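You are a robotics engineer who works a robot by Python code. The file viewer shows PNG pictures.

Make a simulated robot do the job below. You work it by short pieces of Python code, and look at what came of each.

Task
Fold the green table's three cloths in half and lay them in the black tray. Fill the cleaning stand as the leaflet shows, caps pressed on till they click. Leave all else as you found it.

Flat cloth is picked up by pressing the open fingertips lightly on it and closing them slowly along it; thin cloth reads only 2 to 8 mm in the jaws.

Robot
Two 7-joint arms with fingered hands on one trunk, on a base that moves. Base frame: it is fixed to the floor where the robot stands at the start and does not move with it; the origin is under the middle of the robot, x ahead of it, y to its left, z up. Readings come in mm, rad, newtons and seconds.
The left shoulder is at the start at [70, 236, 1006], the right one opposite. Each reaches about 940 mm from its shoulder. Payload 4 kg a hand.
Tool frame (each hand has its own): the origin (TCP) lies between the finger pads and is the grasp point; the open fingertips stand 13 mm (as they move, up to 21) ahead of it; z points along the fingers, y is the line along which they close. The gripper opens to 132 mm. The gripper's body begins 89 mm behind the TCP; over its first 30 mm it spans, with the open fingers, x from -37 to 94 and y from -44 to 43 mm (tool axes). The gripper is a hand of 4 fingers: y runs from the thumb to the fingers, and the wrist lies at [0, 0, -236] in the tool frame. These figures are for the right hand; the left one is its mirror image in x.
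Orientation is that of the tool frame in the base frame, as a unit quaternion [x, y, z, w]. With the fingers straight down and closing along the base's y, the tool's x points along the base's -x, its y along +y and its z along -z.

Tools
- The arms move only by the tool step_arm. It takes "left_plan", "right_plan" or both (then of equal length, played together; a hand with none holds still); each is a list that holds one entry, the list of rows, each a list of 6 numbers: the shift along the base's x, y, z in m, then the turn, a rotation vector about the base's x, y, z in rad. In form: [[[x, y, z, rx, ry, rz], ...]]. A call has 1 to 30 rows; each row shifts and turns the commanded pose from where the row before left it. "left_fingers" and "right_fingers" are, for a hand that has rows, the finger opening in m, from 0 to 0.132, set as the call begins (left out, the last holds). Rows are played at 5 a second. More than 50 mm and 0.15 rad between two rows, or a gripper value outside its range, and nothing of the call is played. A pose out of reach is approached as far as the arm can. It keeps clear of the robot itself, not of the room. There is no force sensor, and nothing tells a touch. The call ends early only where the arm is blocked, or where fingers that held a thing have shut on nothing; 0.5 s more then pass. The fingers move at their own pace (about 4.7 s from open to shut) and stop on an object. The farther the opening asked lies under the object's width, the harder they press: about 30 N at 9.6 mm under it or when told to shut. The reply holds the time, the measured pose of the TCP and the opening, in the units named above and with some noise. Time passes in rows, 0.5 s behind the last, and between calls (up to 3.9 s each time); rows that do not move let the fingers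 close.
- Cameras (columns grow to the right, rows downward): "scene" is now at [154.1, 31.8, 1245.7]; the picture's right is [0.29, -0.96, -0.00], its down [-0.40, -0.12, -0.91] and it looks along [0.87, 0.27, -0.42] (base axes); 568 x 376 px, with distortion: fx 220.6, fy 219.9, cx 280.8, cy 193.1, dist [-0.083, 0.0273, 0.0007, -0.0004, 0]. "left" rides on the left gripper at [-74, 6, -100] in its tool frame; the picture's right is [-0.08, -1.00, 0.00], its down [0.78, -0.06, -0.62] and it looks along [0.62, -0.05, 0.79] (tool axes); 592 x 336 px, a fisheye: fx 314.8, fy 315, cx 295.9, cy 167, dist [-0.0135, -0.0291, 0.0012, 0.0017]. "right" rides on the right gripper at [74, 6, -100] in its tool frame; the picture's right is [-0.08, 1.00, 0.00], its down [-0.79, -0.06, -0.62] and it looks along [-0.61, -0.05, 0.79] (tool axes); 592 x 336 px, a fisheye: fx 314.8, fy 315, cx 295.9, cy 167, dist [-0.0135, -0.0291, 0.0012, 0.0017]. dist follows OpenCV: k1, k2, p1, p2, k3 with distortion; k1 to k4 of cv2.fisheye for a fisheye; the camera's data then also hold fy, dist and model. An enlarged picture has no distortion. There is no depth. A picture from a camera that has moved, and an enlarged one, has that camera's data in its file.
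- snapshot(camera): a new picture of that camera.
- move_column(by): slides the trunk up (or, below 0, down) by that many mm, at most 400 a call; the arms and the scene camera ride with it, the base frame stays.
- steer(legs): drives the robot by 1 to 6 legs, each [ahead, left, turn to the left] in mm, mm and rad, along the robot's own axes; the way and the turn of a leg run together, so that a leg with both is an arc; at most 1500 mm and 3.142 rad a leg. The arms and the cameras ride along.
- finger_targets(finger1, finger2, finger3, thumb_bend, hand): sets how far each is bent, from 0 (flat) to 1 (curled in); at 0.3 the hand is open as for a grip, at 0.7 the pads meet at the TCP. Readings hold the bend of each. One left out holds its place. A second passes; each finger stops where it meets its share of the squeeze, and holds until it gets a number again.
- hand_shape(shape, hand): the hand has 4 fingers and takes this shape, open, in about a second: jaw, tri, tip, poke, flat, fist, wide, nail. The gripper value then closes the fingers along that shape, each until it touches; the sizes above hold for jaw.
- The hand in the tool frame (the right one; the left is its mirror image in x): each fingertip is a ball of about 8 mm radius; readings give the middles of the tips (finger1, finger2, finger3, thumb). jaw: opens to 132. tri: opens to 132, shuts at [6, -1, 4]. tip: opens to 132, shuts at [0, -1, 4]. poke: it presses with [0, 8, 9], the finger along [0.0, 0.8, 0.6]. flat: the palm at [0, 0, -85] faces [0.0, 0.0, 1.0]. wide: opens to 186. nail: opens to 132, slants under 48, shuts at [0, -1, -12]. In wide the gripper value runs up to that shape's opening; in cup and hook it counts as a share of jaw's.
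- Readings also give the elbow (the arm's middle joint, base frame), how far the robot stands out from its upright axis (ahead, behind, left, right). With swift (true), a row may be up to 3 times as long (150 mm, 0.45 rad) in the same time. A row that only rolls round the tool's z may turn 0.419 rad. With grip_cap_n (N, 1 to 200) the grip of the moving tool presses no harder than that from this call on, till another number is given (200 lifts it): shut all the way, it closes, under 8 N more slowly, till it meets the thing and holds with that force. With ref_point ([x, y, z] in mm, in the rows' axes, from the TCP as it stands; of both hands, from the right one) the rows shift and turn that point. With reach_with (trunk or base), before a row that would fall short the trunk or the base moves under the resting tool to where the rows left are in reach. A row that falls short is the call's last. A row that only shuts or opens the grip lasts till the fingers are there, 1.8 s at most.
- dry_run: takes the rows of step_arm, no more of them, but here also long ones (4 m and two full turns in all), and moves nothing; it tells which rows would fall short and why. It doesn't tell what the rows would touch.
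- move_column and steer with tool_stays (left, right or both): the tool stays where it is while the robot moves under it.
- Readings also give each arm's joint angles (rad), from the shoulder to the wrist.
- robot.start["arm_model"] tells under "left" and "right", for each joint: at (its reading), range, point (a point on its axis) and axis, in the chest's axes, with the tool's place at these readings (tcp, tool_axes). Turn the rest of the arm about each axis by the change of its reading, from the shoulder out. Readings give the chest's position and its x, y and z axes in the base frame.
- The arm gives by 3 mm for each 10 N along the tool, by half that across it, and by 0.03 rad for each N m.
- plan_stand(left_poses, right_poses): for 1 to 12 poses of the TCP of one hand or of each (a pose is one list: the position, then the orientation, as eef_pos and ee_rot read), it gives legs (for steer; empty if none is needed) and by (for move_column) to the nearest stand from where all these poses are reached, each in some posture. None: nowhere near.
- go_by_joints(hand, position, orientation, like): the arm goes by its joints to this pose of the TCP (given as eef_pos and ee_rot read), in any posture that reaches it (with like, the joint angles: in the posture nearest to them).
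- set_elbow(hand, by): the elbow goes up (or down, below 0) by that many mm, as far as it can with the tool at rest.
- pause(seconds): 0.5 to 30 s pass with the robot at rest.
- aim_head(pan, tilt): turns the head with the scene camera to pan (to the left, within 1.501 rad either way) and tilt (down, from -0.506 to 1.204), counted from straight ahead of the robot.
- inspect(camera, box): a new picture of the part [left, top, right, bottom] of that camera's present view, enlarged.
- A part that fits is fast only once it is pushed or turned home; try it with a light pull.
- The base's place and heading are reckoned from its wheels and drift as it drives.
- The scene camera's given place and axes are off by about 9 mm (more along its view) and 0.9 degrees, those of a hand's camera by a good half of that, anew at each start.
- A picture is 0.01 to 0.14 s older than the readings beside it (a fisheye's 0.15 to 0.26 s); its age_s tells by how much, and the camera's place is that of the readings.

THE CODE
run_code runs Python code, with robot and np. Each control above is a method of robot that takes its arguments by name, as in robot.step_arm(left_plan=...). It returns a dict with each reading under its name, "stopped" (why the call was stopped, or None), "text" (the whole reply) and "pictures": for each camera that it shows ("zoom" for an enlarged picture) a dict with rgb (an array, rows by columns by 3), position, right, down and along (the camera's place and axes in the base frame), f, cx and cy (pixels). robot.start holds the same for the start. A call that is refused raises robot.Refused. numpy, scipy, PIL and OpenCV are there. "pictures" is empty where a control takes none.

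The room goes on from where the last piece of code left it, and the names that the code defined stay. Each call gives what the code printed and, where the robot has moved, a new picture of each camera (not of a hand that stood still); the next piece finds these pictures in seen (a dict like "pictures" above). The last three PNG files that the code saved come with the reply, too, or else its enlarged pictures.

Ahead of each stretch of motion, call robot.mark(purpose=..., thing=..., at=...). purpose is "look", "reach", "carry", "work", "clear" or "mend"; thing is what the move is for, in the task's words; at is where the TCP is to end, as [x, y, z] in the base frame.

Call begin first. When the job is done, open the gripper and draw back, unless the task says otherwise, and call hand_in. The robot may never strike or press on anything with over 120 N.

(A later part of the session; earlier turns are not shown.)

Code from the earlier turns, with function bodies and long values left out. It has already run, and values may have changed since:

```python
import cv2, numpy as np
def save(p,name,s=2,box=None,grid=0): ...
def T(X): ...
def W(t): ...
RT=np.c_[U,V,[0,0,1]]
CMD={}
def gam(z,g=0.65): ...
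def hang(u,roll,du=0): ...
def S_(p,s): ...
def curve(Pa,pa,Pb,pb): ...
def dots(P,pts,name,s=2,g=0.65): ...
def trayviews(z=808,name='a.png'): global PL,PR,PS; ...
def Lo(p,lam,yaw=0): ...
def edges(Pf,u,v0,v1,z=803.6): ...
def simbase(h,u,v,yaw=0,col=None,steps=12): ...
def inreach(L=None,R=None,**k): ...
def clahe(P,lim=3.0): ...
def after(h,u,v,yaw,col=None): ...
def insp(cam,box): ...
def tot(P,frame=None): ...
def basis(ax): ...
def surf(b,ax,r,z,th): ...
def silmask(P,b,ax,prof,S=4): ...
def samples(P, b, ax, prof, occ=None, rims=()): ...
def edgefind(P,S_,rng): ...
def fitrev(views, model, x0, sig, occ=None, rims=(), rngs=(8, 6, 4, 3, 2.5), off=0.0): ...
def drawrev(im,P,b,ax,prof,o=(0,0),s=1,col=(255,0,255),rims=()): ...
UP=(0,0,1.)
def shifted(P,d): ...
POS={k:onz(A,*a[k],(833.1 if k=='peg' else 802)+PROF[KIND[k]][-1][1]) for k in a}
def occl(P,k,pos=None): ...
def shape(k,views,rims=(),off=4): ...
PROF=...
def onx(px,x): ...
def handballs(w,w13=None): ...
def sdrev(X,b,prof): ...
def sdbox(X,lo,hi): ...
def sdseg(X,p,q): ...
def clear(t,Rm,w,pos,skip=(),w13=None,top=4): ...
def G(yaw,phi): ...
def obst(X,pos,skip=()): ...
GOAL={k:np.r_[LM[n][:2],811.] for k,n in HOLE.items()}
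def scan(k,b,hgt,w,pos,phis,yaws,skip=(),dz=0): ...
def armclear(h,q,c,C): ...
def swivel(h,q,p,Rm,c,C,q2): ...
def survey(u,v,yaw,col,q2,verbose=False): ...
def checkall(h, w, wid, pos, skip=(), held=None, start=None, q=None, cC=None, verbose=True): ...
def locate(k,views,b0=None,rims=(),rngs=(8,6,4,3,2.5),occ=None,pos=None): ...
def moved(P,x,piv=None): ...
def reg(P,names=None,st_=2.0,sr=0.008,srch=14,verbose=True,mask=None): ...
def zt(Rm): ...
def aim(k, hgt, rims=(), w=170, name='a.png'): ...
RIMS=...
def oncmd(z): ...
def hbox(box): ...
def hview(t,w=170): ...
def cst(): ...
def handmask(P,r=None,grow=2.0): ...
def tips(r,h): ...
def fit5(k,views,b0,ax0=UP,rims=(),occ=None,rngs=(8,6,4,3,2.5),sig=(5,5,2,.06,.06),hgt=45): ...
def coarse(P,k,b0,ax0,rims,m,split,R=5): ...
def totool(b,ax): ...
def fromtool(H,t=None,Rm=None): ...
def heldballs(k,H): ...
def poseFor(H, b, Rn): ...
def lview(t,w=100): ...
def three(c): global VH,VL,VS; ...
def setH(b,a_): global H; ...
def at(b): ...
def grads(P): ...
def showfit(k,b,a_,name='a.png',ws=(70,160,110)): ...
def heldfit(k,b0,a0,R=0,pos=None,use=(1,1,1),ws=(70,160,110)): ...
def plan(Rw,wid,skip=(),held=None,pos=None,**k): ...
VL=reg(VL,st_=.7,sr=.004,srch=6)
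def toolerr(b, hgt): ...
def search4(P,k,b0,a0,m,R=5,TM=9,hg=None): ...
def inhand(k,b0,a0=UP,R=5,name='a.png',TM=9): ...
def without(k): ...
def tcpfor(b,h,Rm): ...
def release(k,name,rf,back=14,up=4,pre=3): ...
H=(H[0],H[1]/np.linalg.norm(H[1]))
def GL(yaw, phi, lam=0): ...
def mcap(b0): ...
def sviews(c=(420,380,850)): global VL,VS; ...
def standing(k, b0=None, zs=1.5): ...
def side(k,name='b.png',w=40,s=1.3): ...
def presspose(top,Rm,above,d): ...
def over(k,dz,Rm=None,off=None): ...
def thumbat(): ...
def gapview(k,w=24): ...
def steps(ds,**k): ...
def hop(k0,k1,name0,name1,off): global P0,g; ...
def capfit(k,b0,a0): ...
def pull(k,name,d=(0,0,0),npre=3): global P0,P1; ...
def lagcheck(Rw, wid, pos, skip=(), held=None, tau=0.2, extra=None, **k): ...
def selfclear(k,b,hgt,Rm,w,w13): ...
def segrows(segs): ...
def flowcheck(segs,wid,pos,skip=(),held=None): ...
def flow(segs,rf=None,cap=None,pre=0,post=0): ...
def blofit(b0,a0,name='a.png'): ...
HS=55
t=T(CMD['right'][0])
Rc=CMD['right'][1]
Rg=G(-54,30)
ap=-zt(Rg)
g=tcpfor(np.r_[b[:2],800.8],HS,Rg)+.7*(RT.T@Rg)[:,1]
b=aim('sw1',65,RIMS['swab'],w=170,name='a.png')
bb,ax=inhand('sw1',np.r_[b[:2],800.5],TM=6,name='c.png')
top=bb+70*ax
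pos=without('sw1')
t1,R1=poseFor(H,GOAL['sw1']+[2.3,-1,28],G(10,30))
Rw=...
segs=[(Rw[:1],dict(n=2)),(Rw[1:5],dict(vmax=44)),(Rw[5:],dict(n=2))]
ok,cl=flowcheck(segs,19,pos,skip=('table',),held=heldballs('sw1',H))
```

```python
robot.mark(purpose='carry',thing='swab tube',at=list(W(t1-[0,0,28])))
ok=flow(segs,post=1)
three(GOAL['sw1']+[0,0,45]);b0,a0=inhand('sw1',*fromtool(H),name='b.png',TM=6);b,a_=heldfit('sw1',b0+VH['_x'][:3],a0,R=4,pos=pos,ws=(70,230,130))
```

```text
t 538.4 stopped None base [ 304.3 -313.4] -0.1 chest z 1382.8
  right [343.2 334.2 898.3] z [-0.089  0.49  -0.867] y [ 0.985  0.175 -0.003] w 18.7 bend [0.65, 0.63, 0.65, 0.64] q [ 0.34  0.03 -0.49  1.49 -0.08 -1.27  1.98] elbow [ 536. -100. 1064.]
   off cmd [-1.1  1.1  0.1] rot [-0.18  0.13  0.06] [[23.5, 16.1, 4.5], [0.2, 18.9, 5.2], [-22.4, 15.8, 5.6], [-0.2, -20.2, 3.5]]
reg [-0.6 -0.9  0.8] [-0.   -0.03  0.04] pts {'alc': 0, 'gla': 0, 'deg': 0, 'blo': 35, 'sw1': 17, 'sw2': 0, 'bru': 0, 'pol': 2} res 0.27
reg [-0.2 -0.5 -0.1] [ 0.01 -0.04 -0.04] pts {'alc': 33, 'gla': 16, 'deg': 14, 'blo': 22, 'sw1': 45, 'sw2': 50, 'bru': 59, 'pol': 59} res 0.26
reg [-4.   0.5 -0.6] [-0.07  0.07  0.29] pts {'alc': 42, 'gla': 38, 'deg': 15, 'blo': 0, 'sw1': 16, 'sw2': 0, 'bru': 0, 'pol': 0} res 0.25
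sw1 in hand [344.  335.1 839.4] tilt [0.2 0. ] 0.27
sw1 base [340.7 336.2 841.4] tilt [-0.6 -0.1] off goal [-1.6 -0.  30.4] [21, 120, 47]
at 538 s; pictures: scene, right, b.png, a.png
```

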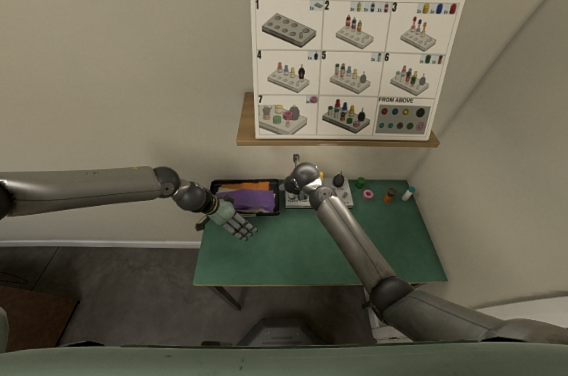

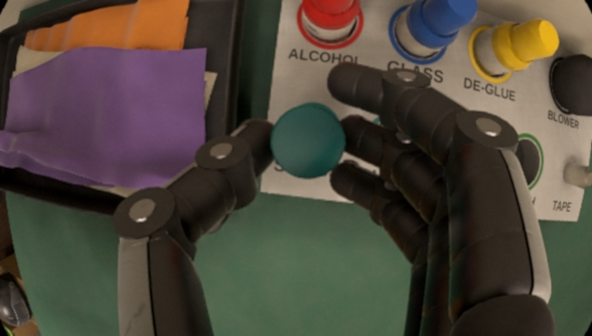

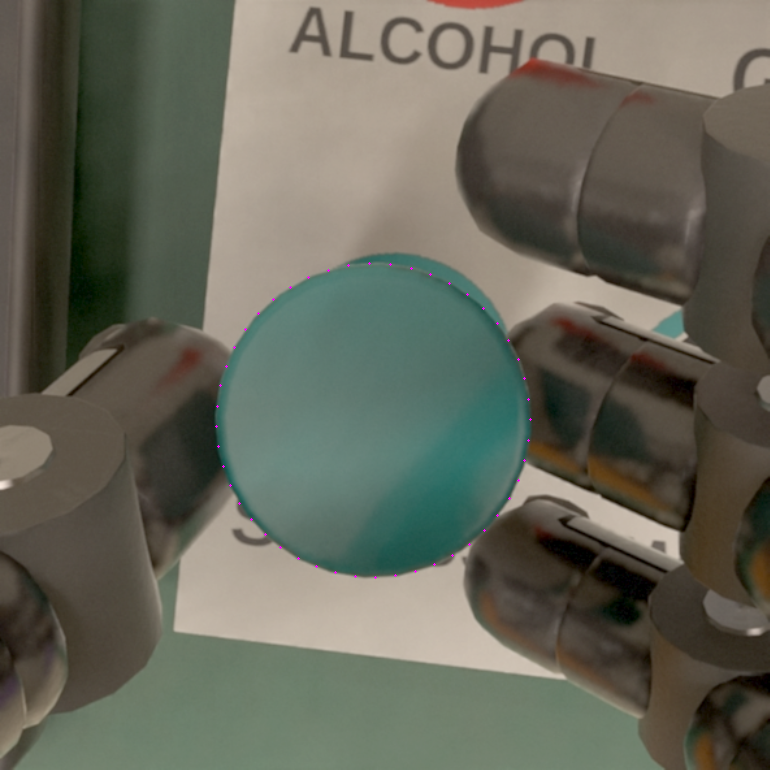

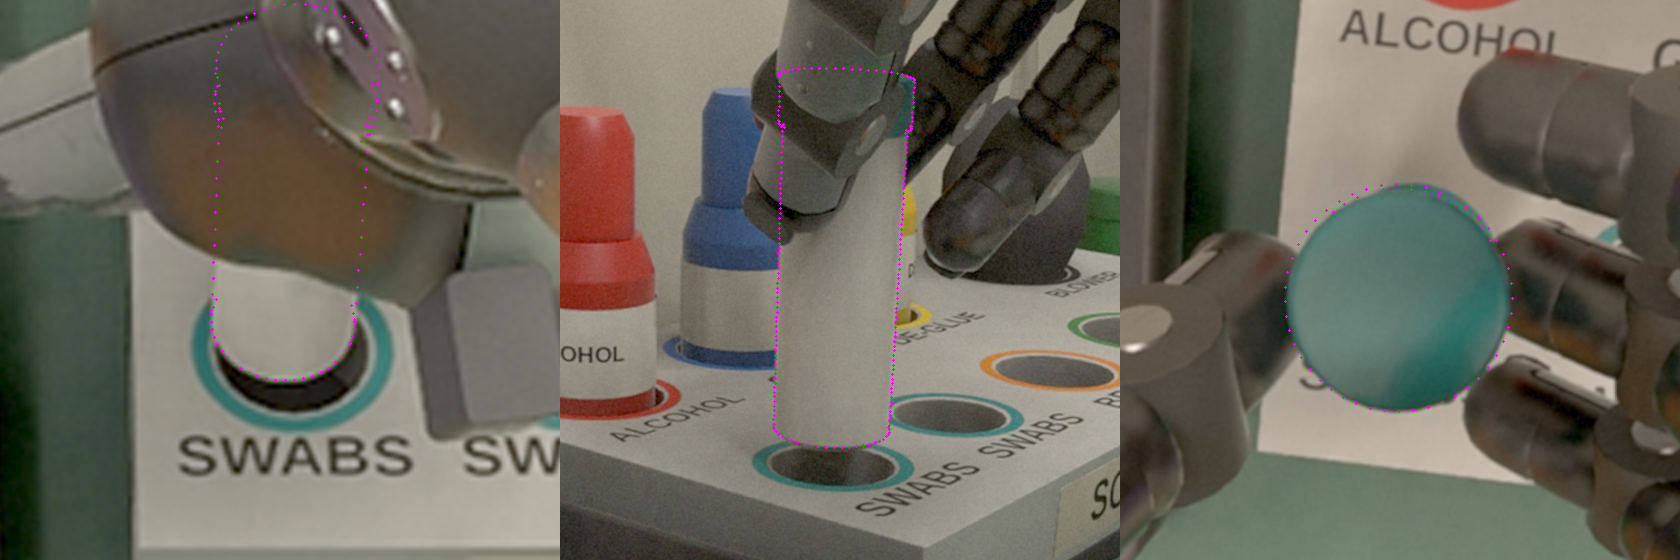

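```python
def insert(k,b,a_,ws=(70,230,130),bias=(-.2,0),tol=.8,depth=24.8):
    setH(b,a_)
    ok=flow([([at(GOAL[k]+[*bias,25])],dict(n=2))],post=1)
    three(GOAL[k]+[0,0,45]);b,a_=heldfit(k,*fromtool(H),R=1.5,pos=pos,ws=ws);d=GOAL[k]-b
    if np.linalg.norm(d[:2])>tol or not ok: print('not inserted');return b,a_,False
    dz=d[2]-.3;r=steps([(d[0]*.7,d[1]*.7,dz*.1)]+[(0,0,dz*f) for f in (.16,.2,.2,.19,.15)])
    three(GOAL[k]+[0,0,45]);showfit(k,GOAL[k],np.array([0,0,1.]),name='b.png',ws=ws);return b,a_,True
b,a_,done=insert('sw1',b,a_)
```

```text
t 539.2 stopped None base [ 304.3 -313.4] -0.1 chest z 1382.8
  right [345.6 334.3 892.4] z [-0.097  0.488 -0.867] y [ 0.985  0.174 -0.012] w 18.5 bend [0.65, 0.64, 0.65, 0.64] q [ 0.33  0.03 -0.47  1.48 -0.09 -1.25  1.98] elbow [ 535. -102. 1063.]
   off cmd [-0.6  1.1 -0.4] rot [-0.17  0.03  0.03] [[23.4, 17.0, 5.4], [0.2, 18.9, 5.2], [-23.1, 16.4, 5.0], [-0.2, -20.2, 3.5]]
reg [-0.4 -0.6  0.6] [-0.02 -0.07  0.09] pts {'alc': 0, 'gla': 0, 'deg': 0, 'blo': 35, 'sw1': 15, 'sw2': 0, 'bru': 1, 'pol': 3} res 0.21
reg [-0.2 -0.5  0. ] [-0.   -0.03 -0.05] pts {'alc': 32, 'gla': 17, 'deg': 16, 'blo': 14, 'sw1': 37, 'sw2': 49, 'bru': 60, 'pol': 57} res 0.31
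reg [-4.5  0.3  0.8] [-0.04 -0.24  0.38] pts {'alc': 40, 'gla': 39, 'deg': 13, 'blo': 0, 'sw1': 16, 'sw2': 0, 'bru': 0, 'pol': 0} res 0.24
sw1 base [343.9 336.8 835.6] tilt [-1.6 -0.6] off goal [ 1.5  0.6 24.6] [19, 119, 53]
not inserted
at 539 s; pictures: scene, right, a.png
```

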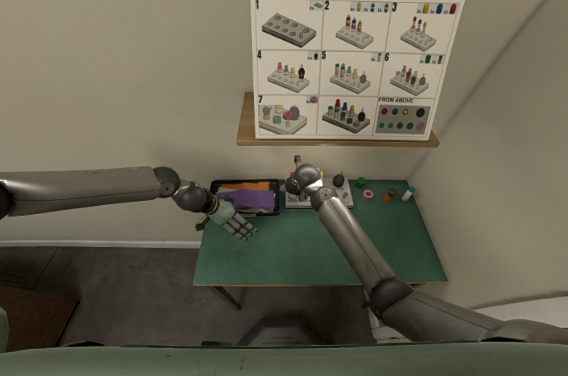

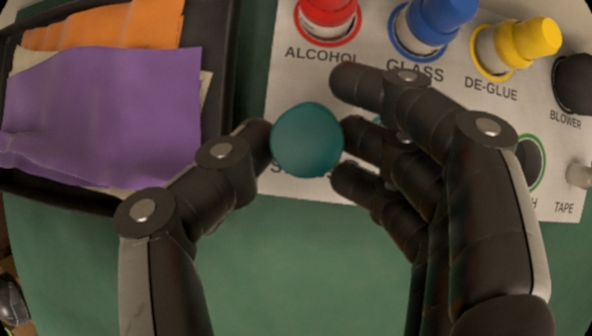

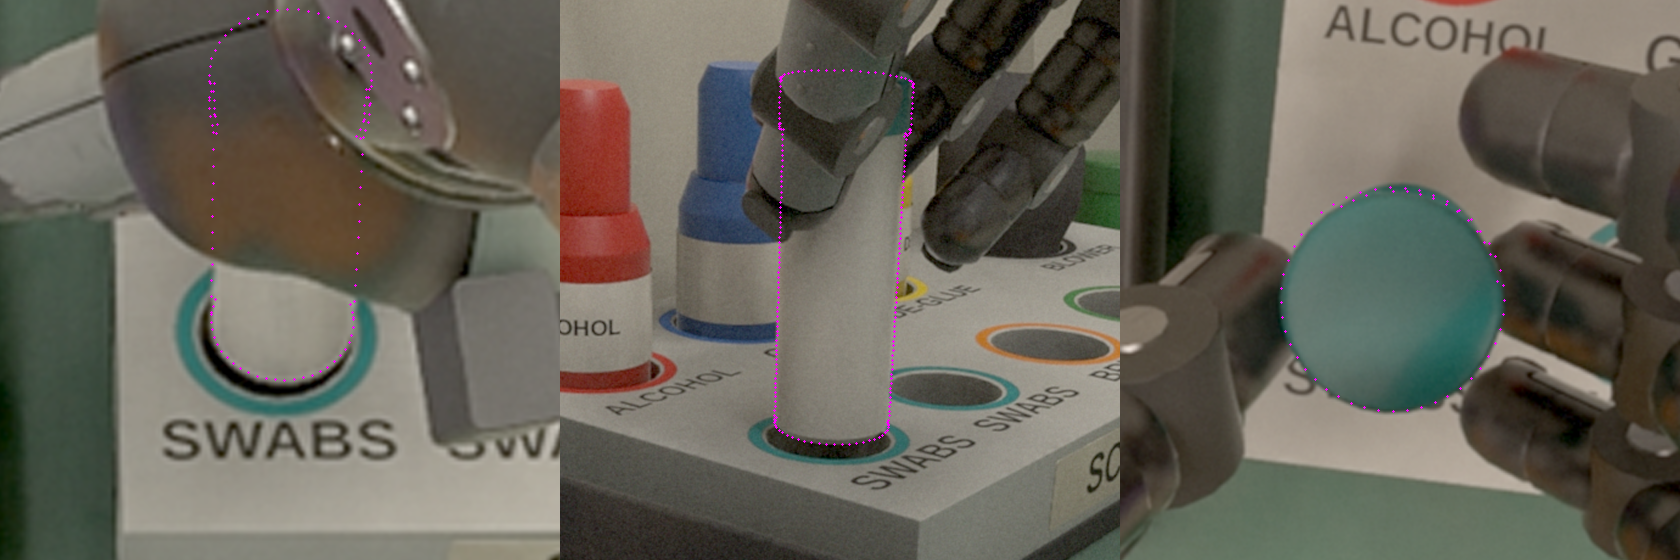

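```python
r=steps([(-1.2,-.4,-.8),(0,0,-3),(0,0,-5),(0,0,-6),(0,0,-6),(0,0,-4)])
three(GOAL['sw1']+[0,0,45]);showfit('sw1',GOAL['sw1'],np.array([0,0,1.]),name='b.png',ws=(70,230,130))
```

```text
t 540.6 stopped None base [ 304.3 -313.4] -0.1 chest z 1382.9
  right [343.9 333.7 868.3] z [-0.097  0.491 -0.866] y [ 0.984  0.175 -0.011] w 18.5 bend [0.65, 0.64, 0.65, 0.64] q [ 0.33  0.03 -0.5   1.42 -0.06 -1.19  1.98] elbow [ 535. -103. 1063.]
   off cmd [-1.2  1.   0.3] [[23.4, 17.0, 5.4], [0.4, 18.3, 5.8], [-23.1, 16.4, 5.0], [-0.2, -20.2, 3.5]] thumb [323.7 331.8 865.4]
reg [-0.2 -0.1 -0.2] [ 0.03  0.03 -0.03] pts {'alc': 0, 'gla': 0, 'deg': 0, 'blo': 35, 'sw1': 0, 'sw2': 0, 'bru': 0, 'pol': 26} res 0.27
reg [-0.4 -0.3 -0. ] [ 0.   -0.02 -0.06] pts {'alc': 32, 'gla': 14, 'deg': 0, 'blo': 0, 'sw1': 20, 'sw2': 30, 'bru': 34, 'pol': 46} res 0.27
reg [-4.1  0.7  1.6] [-0.07 -0.08  0.14] pts {'alc': 41, 'gla': 37, 'deg': 0, 'blo': 0, 'sw1': 0, 'sw2': 0, 'bru': 0, 'pol': 0} res 0.27
at 541 s; pictures: scene, right, b.png
```

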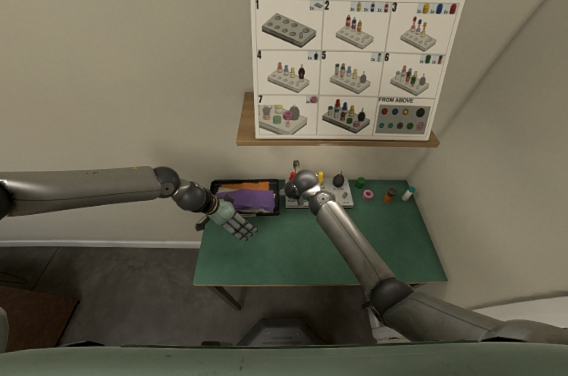

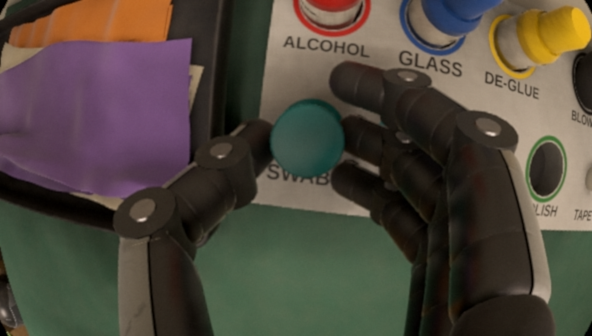

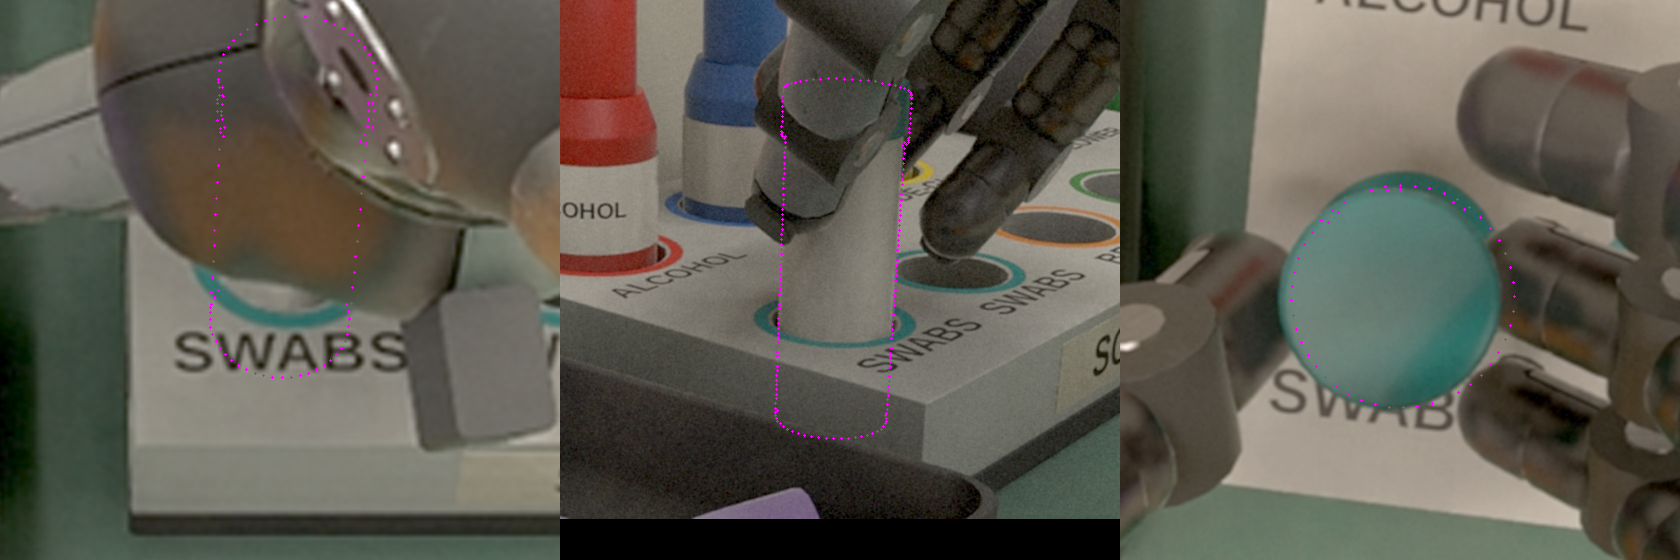

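```python
def letgo(k,name,w):
    robot.mark(purpose='clear',thing=name,at=list(CMD['right'][0]+[0,0,25]))
    r=steps([(0,0,0)],right_fingers=w/1000,grip_cap_n=200);POS[k]=GOAL[k].copy();return r
r=letgo('sw1','swab tube',35)
t=T(CMD['right'][0]);Rc=CMD['right'][1];Rg=G(-54,30);g=tcpfor(POS['sw2']+[3.3,-2.7,-1],HS,Rg);ap=-zt(Rg)
segs=[([(t-18*zt(Rc),Rc),(t-38*zt(Rc)+[2,-8,0],Rc)],dict(n=3)),([(t+[50,-52,44],G(6,31)),((600,290,915),G(-22,31)),(g+64*ap+[-22,-6,-4],G(-51,30))],dict(vmax=44)),([(g+30*ap,Rg)],dict(n=3))]
ok,cl=flowcheck(segs,35,POS)
checkall('right',[(g,Rg)],35,POS,start=(W(g+30*ap),Rg))
if ok and cl>2.5:
    robot.mark(purpose='reach',thing='swab tube',at=list(W(g)))
    ok=flow(segs,post=1)
    b=aim('sw2',65,RIMS['swab'],w=200,name='a.png')
    sviews();standing('sw1');standing('blo');save(gam(VL,.6)[::-1,::-1],'b.png',1.5)
```

```text
t 542.1 stopped None base [ 304.3 -313.4] -0.1 chest z 1382.8
  right [343.9 333.9 867.2] z [-0.097  0.488 -0.867] y [ 0.985  0.174 -0.012] w 34.2 bend [0.59, 0.59, 0.6, 0.59] q [ 0.33  0.03 -0.5   1.42 -0.06 -1.19  1.98] elbow [ 536. -104. 1063.]
   off cmd [-1.1  1.1 -0.8] [[22.8, 24.5, 4.7], [0.4, 25.5, 6.3], [-22.9, 24.7, 4.6], [0.5, -25.9, 4.2]] thumb [318.  331.8 864.1]
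right OK shelf gap 73, wall gap 135, err 0.0, margin 0.43 (j2) end [ 0.39  0.36 -0.02  1.22  0.21 -1.28  2.24] marg 0.73 elbow [ 659.  -87. 1094.] j5 [ 698.  192. 1081.]
   18 rows [(3.1, 'sw1', 'th', 0), (8.9, 'sw2', 'th', 17), (11.0, 'stand', 'f3', 0), (16.5, 'shelf', 'wrist', 13), (19.2, 'side', 'f1', 17), (24.4, 'tray', 'th', 0)] every row is in reach
  clear [(2.4, 'sw2', 'th', [826, 342, 866]), (7.1, 'side', 'f1', [829, 344, 860]), (29.5, 'bru', 'th', [829, 344, 860]), (34.1, 'table', 'f3', [829, 344, 860]), (47.5, 'shelf', 'wrist', [817, 336, 886])]
t 546.8 stopped None base [ 304.3 -313.4] -0.1 chest z 1383.1
  right [816.2 337.1 885.3] z [ 0.405  0.299 -0.864] y [ 0.589 -0.808 -0.004] w 34.9 bend [0.59, 0.59, 0.6, 0.59] q [ 0.38  0.35 -0.01  1.24  0.23 -1.28  2.22] elbow [ 658.  -90. 1093.]
   off cmd [-0.5  1.6 -0.6] rot [ 0.28 -0.03  0.09] [[22.8, 24.5, 4.7], [0.4, 25.5, 6.3], [-22.9, 24.7, 4.6], [0.1, -27.1, 3.4]]
sw2 seen at [830.4 343.6 801.7] shift [ 2.1 -3.3 -0.3] res 0.33
reg [-0.9 -0.9  0.5] [ 0.02 -0.03  0.06] pts {'alc': 37, 'gla': 42, 'deg': 38, 'blo': 24, 'sw1': 43, 'sw2': 60, 'bru': 60, 'pol': 60} res 0.26
reg [ 0.1 -0.4 -0. ] [-0.01 -0.01 -0.02] pts {'alc': 35, 'gla': 20, 'deg': 14, 'blo': 13, 'sw1': 44, 'sw2': 49, 'bru': 58, 'pol': 53} res 0.25
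sw1 top [341.2 335.9 882.3] off [-1.1 -0.3  1. ] tilt [-2.  -0.9] 0.44
blo top [536.9 403.1 916.5] off [-1.7 -0.9 -0.5] tilt [-0.2 -0.1] 0.26
at 547 s; pictures: scene, right, a.png, b.png
```

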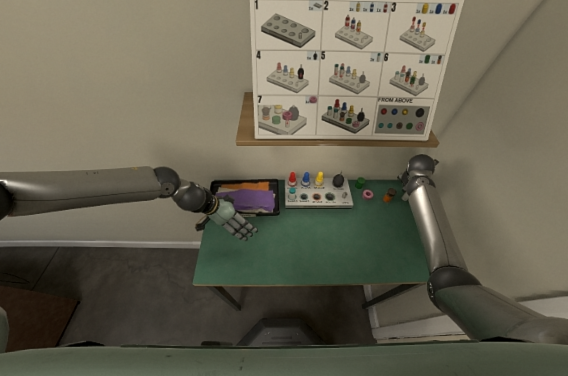

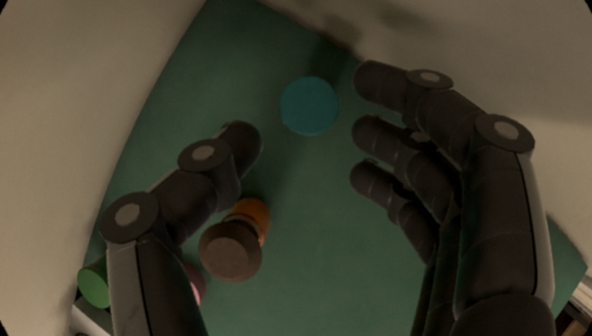

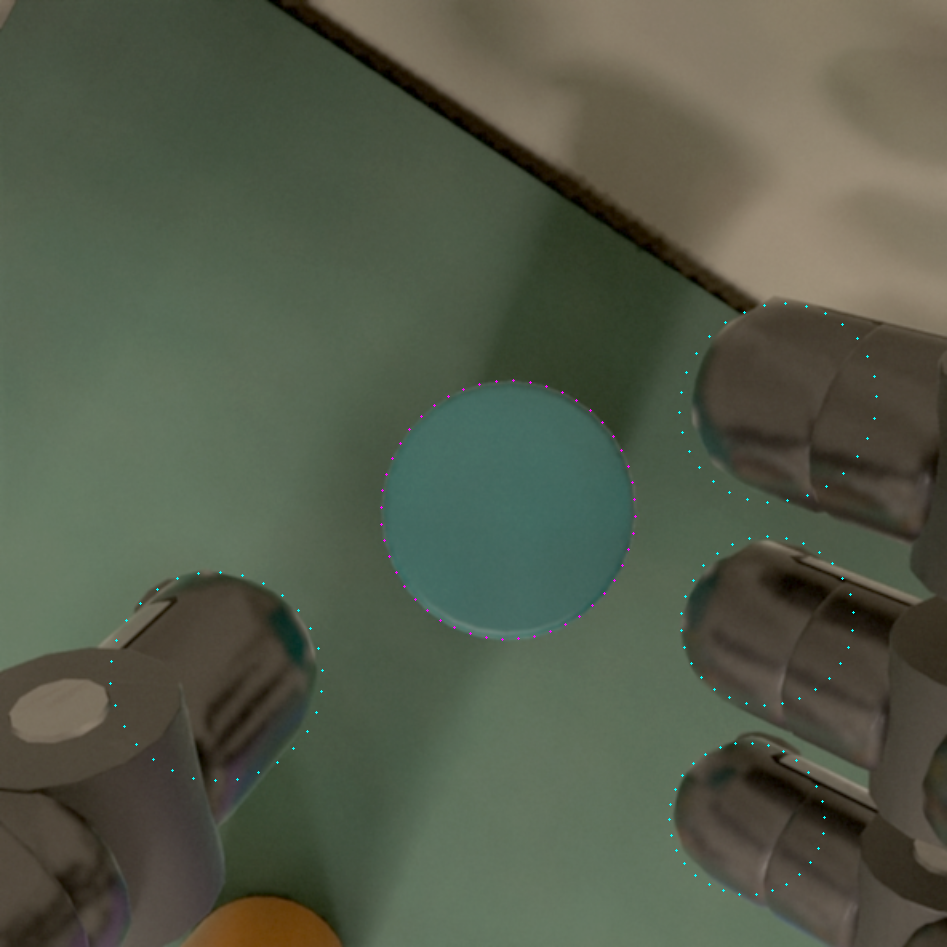

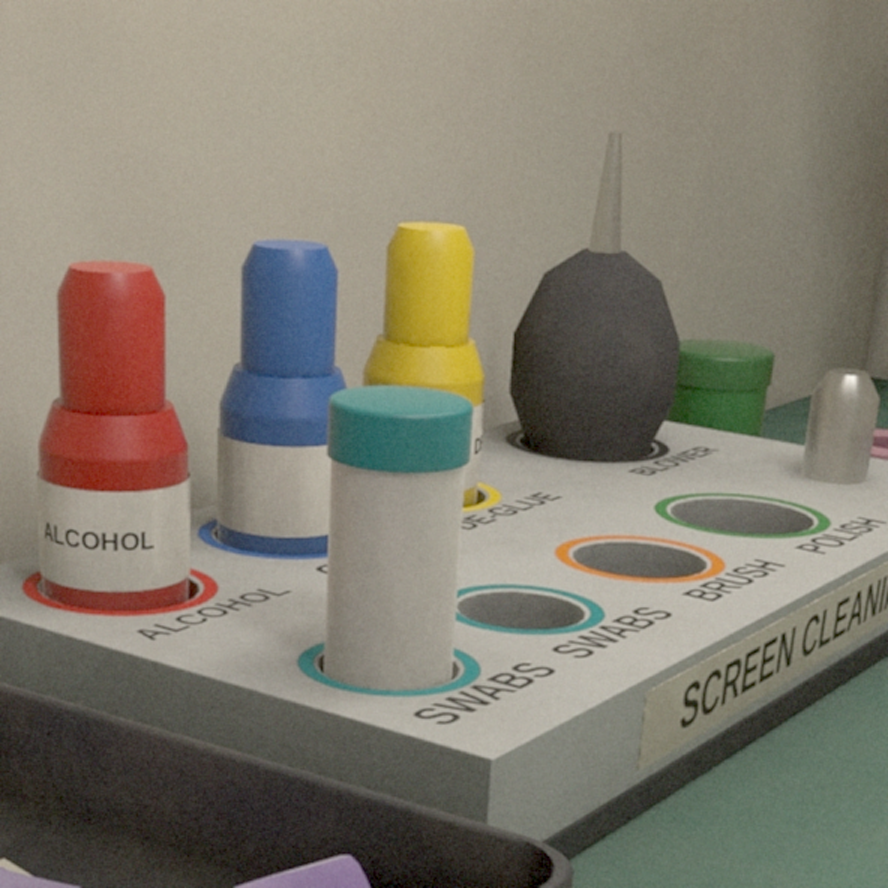

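```python
g=tcpfor(np.r_[b[:2]+[.4,.6],800.8],HS,Rg)+.3*(RT.T@Rg)[:,1]
ok=flow([([(g+14*ap,Rg),(g,Rg)],dict(n=4))],post=1)
b=aim('sw2',65,RIMS['swab'],w=170,name='a.png');d=toolerr(np.r_[b[:2],800.8],HS)
if ok and np.linalg.norm(d)<2.2:
    r=steps([tuple(d*.7),(0,0,0),(0,0,0),(0,0,0)],right_fingers=.0185,grip_cap_n=18)
    bb,ax=inhand('sw2',np.r_[b[:2],800.5],TM=6,name='c.png');top=bb+70*ax;print(top)
    setH(np.r_[top[:2]*.8+b[:2]*.2,800.5],UP);pos=without('sw2')
    t1,R1=poseFor(H,GOAL['sw2']+[3.0,-1,27],G(36,30))
    Rw=[poseFor(H,(826,338,824),G(-53,30)),poseFor(H,(790,292,848),G(-43,30)),poseFor(H,(700,276,852),G(-24,30)),poseFor(H,(500,286,850),G(18,30)),poseFor(H,(406,326,846),G(34,30)),(t1,R1)]
    segs=[(Rw[:1],dict(n=2)),(Rw[1:5],dict(vmax=44)),(Rw[5:],dict(n=2))]
    ok,cl=flowcheck(segs,19,pos,skip=('table',),held=heldballs('sw2',H))
```

```text
t 548.1 stopped None base [ 304.3 -313.4] -0.1 chest z 1383.1
  right [827.4 345.1 859.3] z [ 0.403  0.298 -0.865] y [ 0.589 -0.808 -0.004] w 34.9 bend [0.59, 0.59, 0.6, 0.59] q [ 0.43  0.34  0.    1.1   0.21 -1.18  2.22] elbow [ 654.  -78. 1098.]
   off cmd [-0.7  1.1 -0.4] rot [0.24 0.07 0.09] [[22.8, 24.5, 4.7], [0.4, 25.5, 6.3], [-22.9, 24.7, 4.6], [0.1, -27.1, 3.4]]
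sw2 seen at [831.  344.  800.8] shift [ 2.6 -3.  -1.2] res 0.28
needed shift [-0.02  0.02  0.  ] along closing line -0.03
t 550.0 stopped None base [ 304.3 -313.4] -0.1 chest z 1383.1
  right [827.4 345.1 859.4] z [ 0.403  0.298 -0.865] y [ 0.589 -0.808 -0.004] w 17.8 bend [0.68, 0.63, 0.68, 0.64] q [ 0.43  0.34  0.    1.1   0.21 -1.18  2.22] elbow [ 654.  -78. 1098.]
   off cmd [-0.7  1.  -0.3] [[22.5, 12.8, 3.6], [-0.1, 19.4, 6.1], [-23.7, 11.3, 4.1], [-0.1, -17.6, 3.1]] thumb [818.2 360.2 856.7]
sw2 in hand [831.5 342.7 800.5] tilt [-0.1  0.6] 0.33
[831.389 343.422 870.488]
right OK shelf gap 80, wall gap 123, err 0.1, margin 0.23 (j2) end [ 0.3  -0.16  0.08  1.46 -0.59 -1.3   1.48] marg 0.24 elbow [ 488. -110. 1064.] j5 [ 501.  171. 1083.]
   17 rows [(4.9, 'stand', 'held', 19), (12.5, 'side', 'f1', 0), (16.6, 'sw1', 'th', 19), (23.6, 'shelf', 'wrist', 14), (26.1, 'bru', 'held', 5), (30.7, 'cb', 'f1', 16)] every row is in reach
at 550 s; pictures: scene, right, a.png, c.png
```

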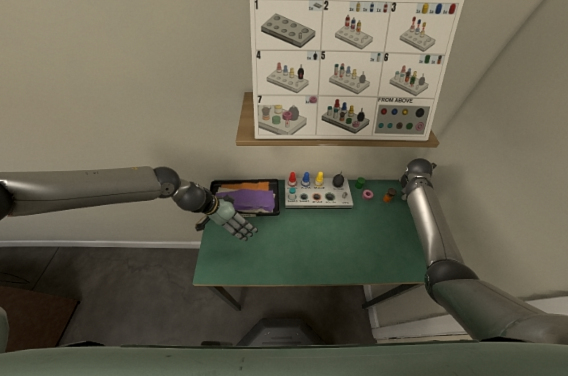

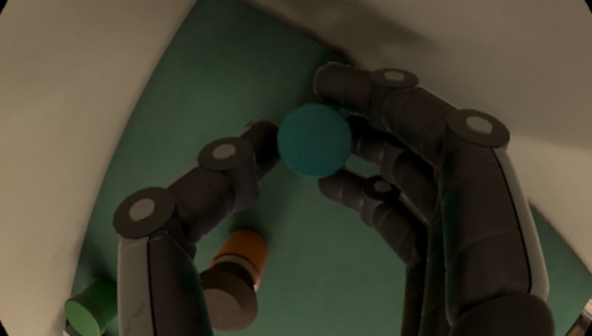

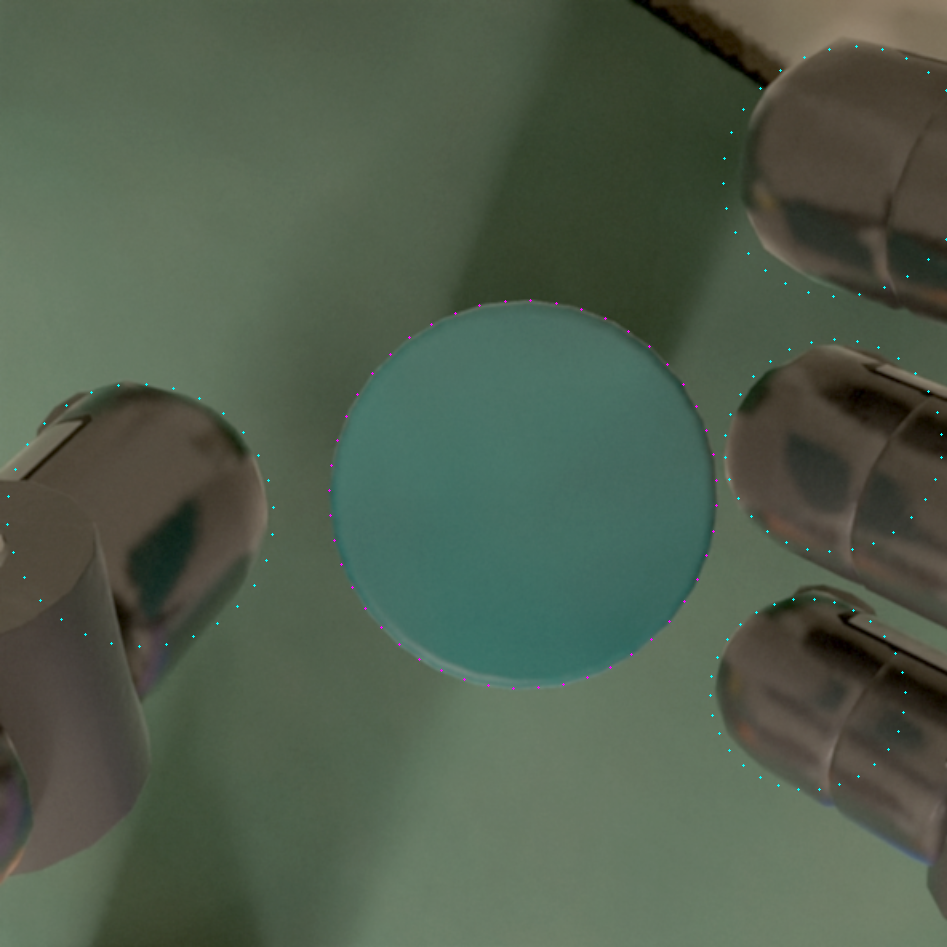

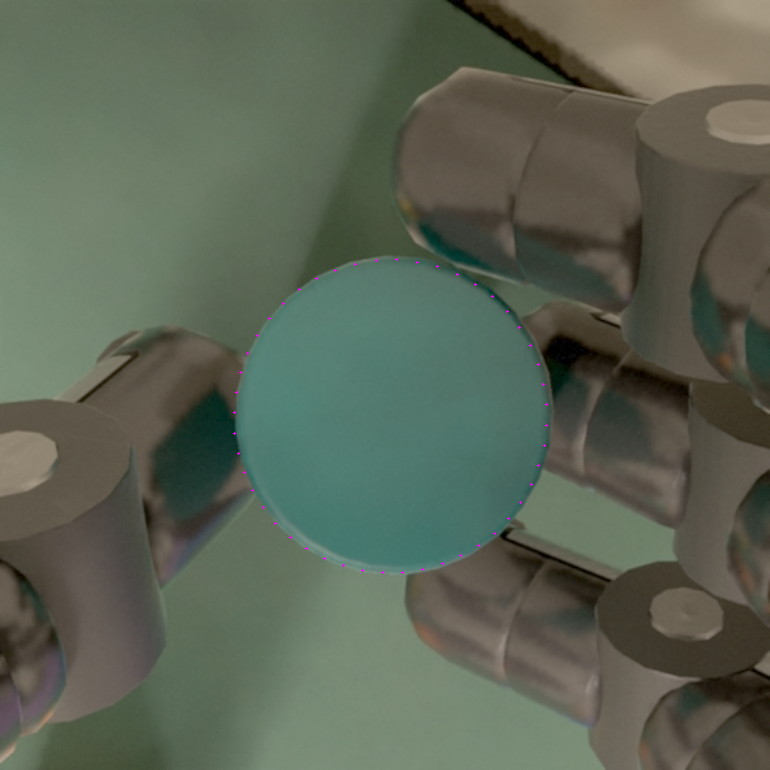

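```python
robot.mark(purpose='carry',thing='swab tube',at=list(W(t1-[0,0,27])))
ok=flow(segs,post=1)
three(GOAL['sw2']+[0,0,45]);b0,a0=inhand('sw2',*fromtool(H),name='b.png',TM=6);b,a_=heldfit('sw2',b0+VH['_x'][:3],a0,R=4,pos=pos,ws=(70,230,130))
```

```text
t 554.1 stopped None base [ 304.3 -313.4] -0.1 chest z 1382.4
  right [391.5 332.4 898. ] z [-0.293  0.401 -0.868] y [ 0.809  0.588 -0.001] w 19.3 bend [0.66, 0.64, 0.66, 0.63] q [ 0.3  -0.15  0.09  1.47 -0.64 -1.3   1.52] elbow [ 489. -110. 1063.]
   off cmd [-1.3  0.4  0.8] rot [-0.21 -0.11  0.05] [[23.2, 15.5, 4.7], [-0.4, 17.6, 5.2], [-22.2, 14.3, 4.9], [0.0, -20.9, 2.9]]
reg [-0.6 -0.4  0.4] [-0.   -0.01  0.07] pts {'alc': 42, 'gla': 12, 'deg': 0, 'blo': 0, 'sw1': 42, 'sw2': 37, 'bru': 30, 'pol': 13} res 0.24
reg [-0.1 -0.2 -0.2] [-0.02 -0.01 -0.01] pts {'alc': 21, 'gla': 23, 'deg': 0, 'blo': 13, 'sw1': 40, 'sw2': 36, 'bru': 45, 'pol': 56} res 0.25
reg [-3.3  0.5  0.6] [-0.08  0.26  0.42] pts {'alc': 38, 'gla': 23, 'deg': 5, 'blo': 0, 'sw1': 23, 'sw2': 6, 'bru': 0, 'pol': 0} res 0.27
sw2 in hand [391.  334.1 838.3] tilt [-0.4 -0.4] 0.21
sw2 base [388.1 335.6 840.2] tilt [-1.3 -1.2] off goal [-2.2 -0.5 29.2] [56, 89, 50]
at 554 s; pictures: scene, right, b.png, a.png
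```

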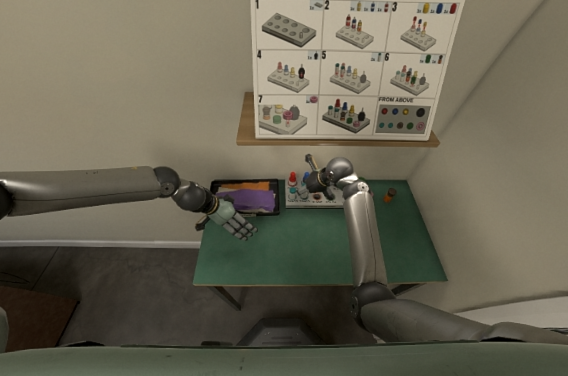

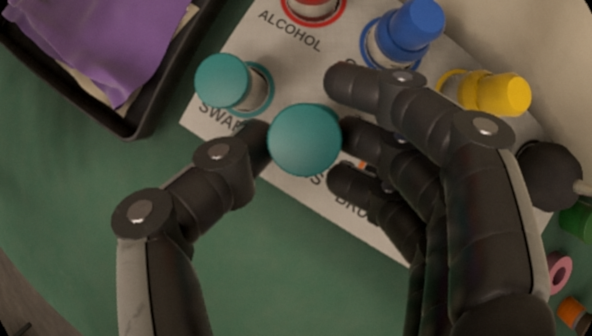

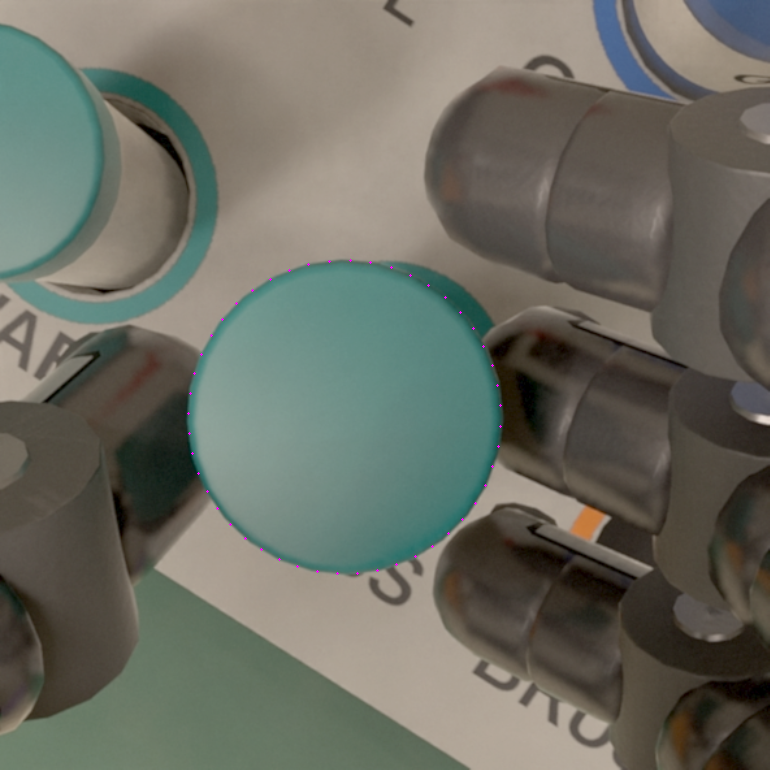

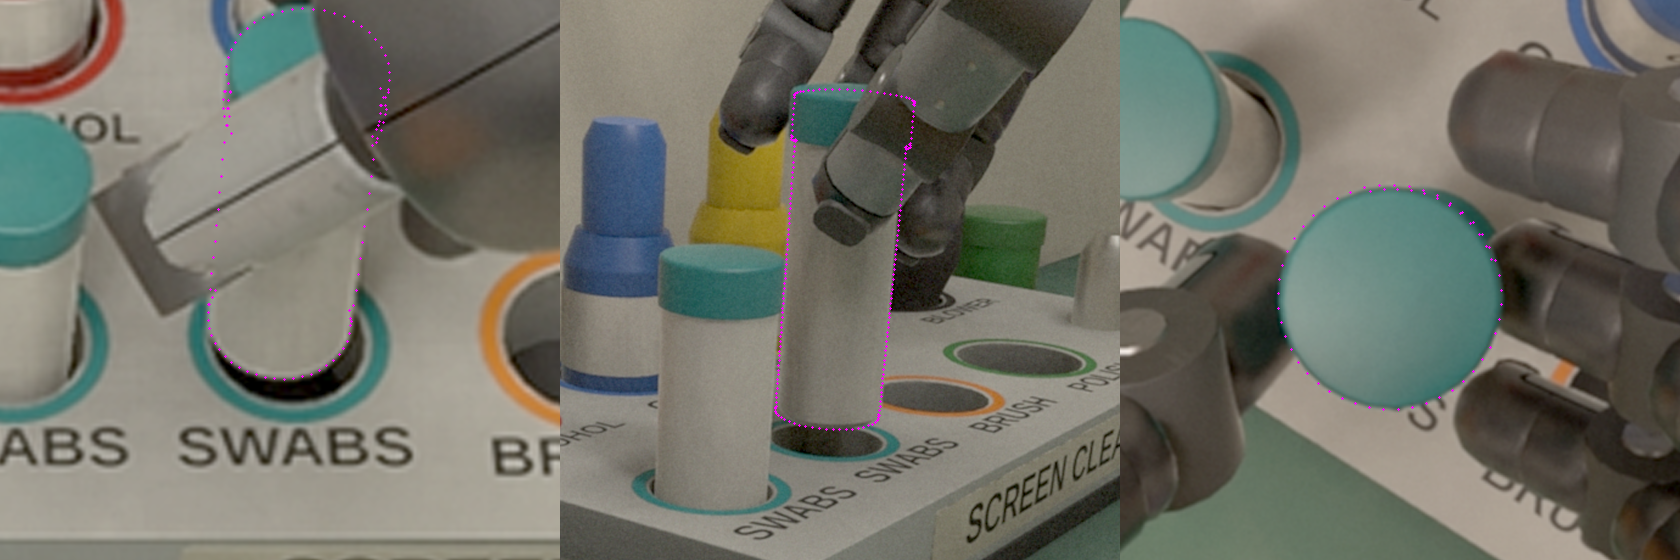

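```python
a_=a_*[.5,.5,1];a_/=np.linalg.norm(a_)
b,a_,done=insert('sw2',b+[0,0,.5],a_,bias=(-1.0,-.2),tol=1.0)
```

```text
t 555.0 stopped None base [ 304.3 -313.4] -0.1 chest z 1382.4
  right [393.  333.5 892.5] z [-0.302  0.401 -0.865] y [ 0.808  0.589 -0.009] w 19.3 bend [0.66, 0.64, 0.66, 0.63] q [ 0.3  -0.15  0.1   1.45 -0.64 -1.28  1.51] elbow [ 490. -110. 1063.]
   off cmd [-1.7  0.6  0. ] rot [ 0.42 -0.16  0.12] [[23.2, 15.5, 4.7], [0.1, 17.8, 5.9], [-22.2, 14.3, 4.9], [-0.1, -20.2, 3.5]]
reg [-0.6 -0.3  0.3] [-0.01 -0.02  0.06] pts {'alc': 43, 'gla': 14, 'deg': 0, 'blo': 0, 'sw1': 42, 'sw2': 34, 'bru': 29, 'pol': 5} res 0.23
reg [ 0.  -0.4 -0.2] [ 0.   -0.02 -0.04] pts {'alc': 21, 'gla': 25, 'deg': 0, 'blo': 17, 'sw1': 40, 'sw2': 31, 'bru': 46, 'pol': 57} res 0.23
reg [-3.7  0.9  0.9] [-0.02  0.25  0.42] pts {'alc': 39, 'gla': 24, 'deg': 8, 'blo': 0, 'sw1': 26, 'sw2': 8, 'bru': 0, 'pol': 0} res 0.23
sw2 base [388.8 335.6 835.4] tilt [-0.1  0.2] off goal [-1.6 -0.5 24.4] [60, 83, 44]
not inserted
at 555 s; pictures: scene, right, a.png
```

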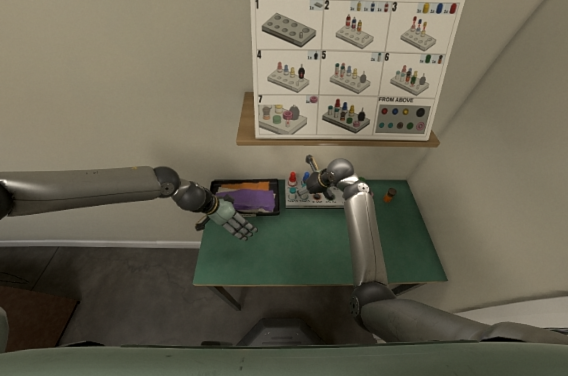

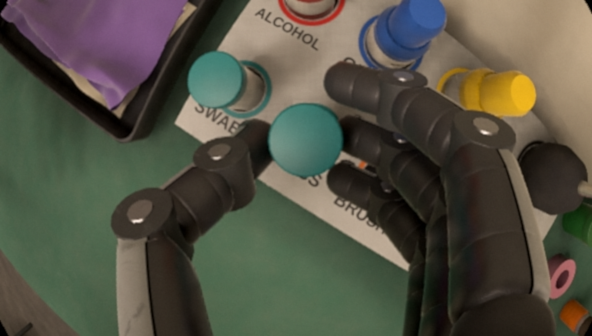

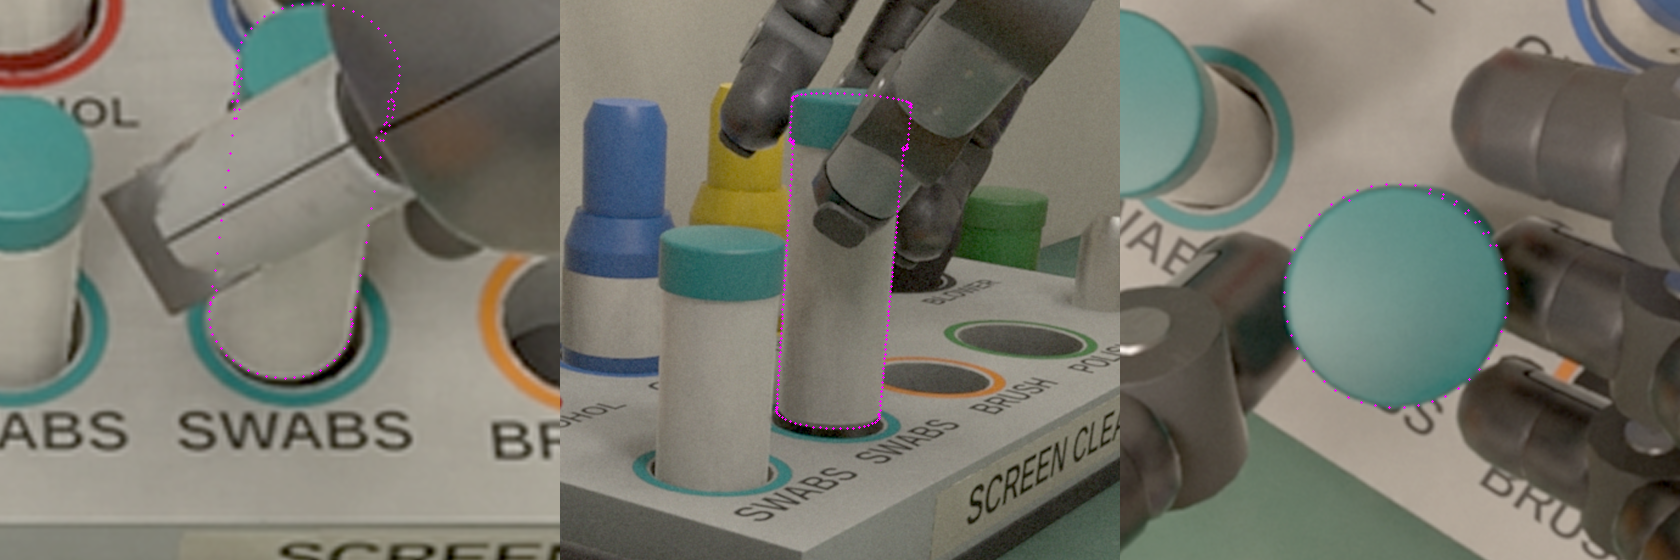

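```python
PROF['swab']=[(12.1,0),(12.1,61.8),(12.9,61.81),(12.9,71.3)]
r=steps([(1.4,.5,-.6),(0,0,-3),(0,0,-5),(0,0,-6),(0,0,-6),(0,0,-4.3)])
three(GOAL['sw2']+[0,0,45]);showfit('sw2',GOAL['sw2'],np.array([0,0,1.]),name='b.png',ws=(70,230,130))
pos=dict(POS,sw2=GOAL['sw2'])
for hg in (33,56):
    print('brush pick',hg);scan('bru',POS['bru'],hg,44,pos,(20,30),range(-60,51,10))
    print('place');scan('bru',GOAL['bru'],hg,40,pos,(20,30),range(-60,71,10))
```

```text
t 556.7 stopped None base [ 304.3 -313.4] -0.1 chest z 1382.5
  right [394.6 333.9 868. ] z [-0.307  0.399 -0.864] y [ 0.807  0.59  -0.015] w 19.3 bend [0.66, 0.64, 0.66, 0.63] q [ 0.29 -0.12  0.08  1.4  -0.6  -1.21  1.49] elbow [ 498. -111. 1061.]
   off cmd [-1.5  0.5  0.4] [[23.2, 15.5, 4.7], [0.1, 17.8, 5.9], [-22.2, 14.3, 4.9], [-0.1, -20.2, 3.5]] thumb [377.2 323.3 865.2]
reg [-0.4 -0.3  0. ] [ 0.02  0.07 -0.03] pts {'alc': 42, 'gla': 17, 'deg': 0, 'blo': 0, 'sw1': 40, 'sw2': 10, 'bru': 0, 'pol': 0} res 0.19
reg [ 0.  -0.3 -0.1] [-0.01 -0.02 -0.04] pts {'alc': 21, 'gla': 25, 'deg': 0, 'blo': 0, 'sw1': 41, 'sw2': 28, 'bru': 30, 'pol': 42} res 0.24
reg [-3.8  0.3  1.5] [0.23 0.33 0.41] pts {'alc': 28, 'gla': 30, 'deg': 12, 'blo': 0, 'sw1': 33, 'sw2': 11, 'bru': 0, 'pol': 0} res 0.28
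brush pick 33
   phi 20 -60:17table/f3 -50:17table/f3 -40:17table/f3 -30:17table/f3 -20:17table/f3 -10:17table/f3 0:17table/f3 10:17table/f3 20:17table/f3 30:17table/f3 40:17table/f3 50:11side/wrist
   phi 30 -60:13table/f3 -50:13table/f3 -40:13table/f3 -30:13table/f3 -20:13table/f3 -10:13table/f3 0:13table/f3 10:13table/f3 20:13table/f3 30:13table/f3 40:-3side/wrist 50:-18side/wrist
place
   phi 20 -60:-5stand/f3 -50:-5stand/f3 -40:-5stand/f3 -30:-12sw2/th -20:-16sw2/th -10:-17sw2/th 0:-12sw2/th 10:-5stand/f3 20:-5stand/f3 30:-5stand/f3 40:-5stand/f3 50:-5stand/f3 60:-5stand/f3 70:-5stand/f3
   phi 30 -60:-9stand/f3 -50:-9stand/f3 -40:-10sw2/th -30:-18sw2/th -20:-19sw2/th -10:-15sw2/th 0:-9stand/f3 10:-9stand/f3 20:-9stand/f3 30:-9stand/f3 40:-9stand/f3 50:-9stand/f3 60:-9stand/f3 70:-9stand/f3
brush pick 56
   phi 20 -60:40table/f3 -50:40table/f3 -40:40table/f3 -30:40table/f3 -20:39tape/th -10:38tape/th 0:39tape/th 10:40table/f3 20:40table/f3 30:33side/wrist 40:21side/wrist 50:11side/wrist
   phi 30 -60:36table/f3 -50:36table/f3 -40:36table/f3 -30:36table/f3 -20:36table/f3 -10:36table/f3 0:36table/f3 10:36table/f3 20:33side/wrist 30:14side/wrist 40:-3side/wrist 50:-18side/wrist
place
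   phi 20 -60:15sw2/th -50:8sw2/th -40:2sw2/th -30:-3sw2/th -20:-7sw2/th -10:-9sw2/th 0:-8sw2/th 10:-3sw2/th 20:2sw2/th 30:7sw2/th 40:12sw2/th 50:14cy/f1 60:13cy/f1 70:15cy/f1
   phi 30 -60:11sw2/th -50:4sw2/th -40:-2sw2/th -30:-7sw2/th -20:-9sw2/th -10:-10sw2/th 0:-7sw2/th 10:-2sw2/th 20:3sw2/th 30:7sw2/th 40:12sw2/th 50:14stand/f3 60:14stand/f3 70:14stand/f3
at 557 s; pictures: scene, right, b.png
```

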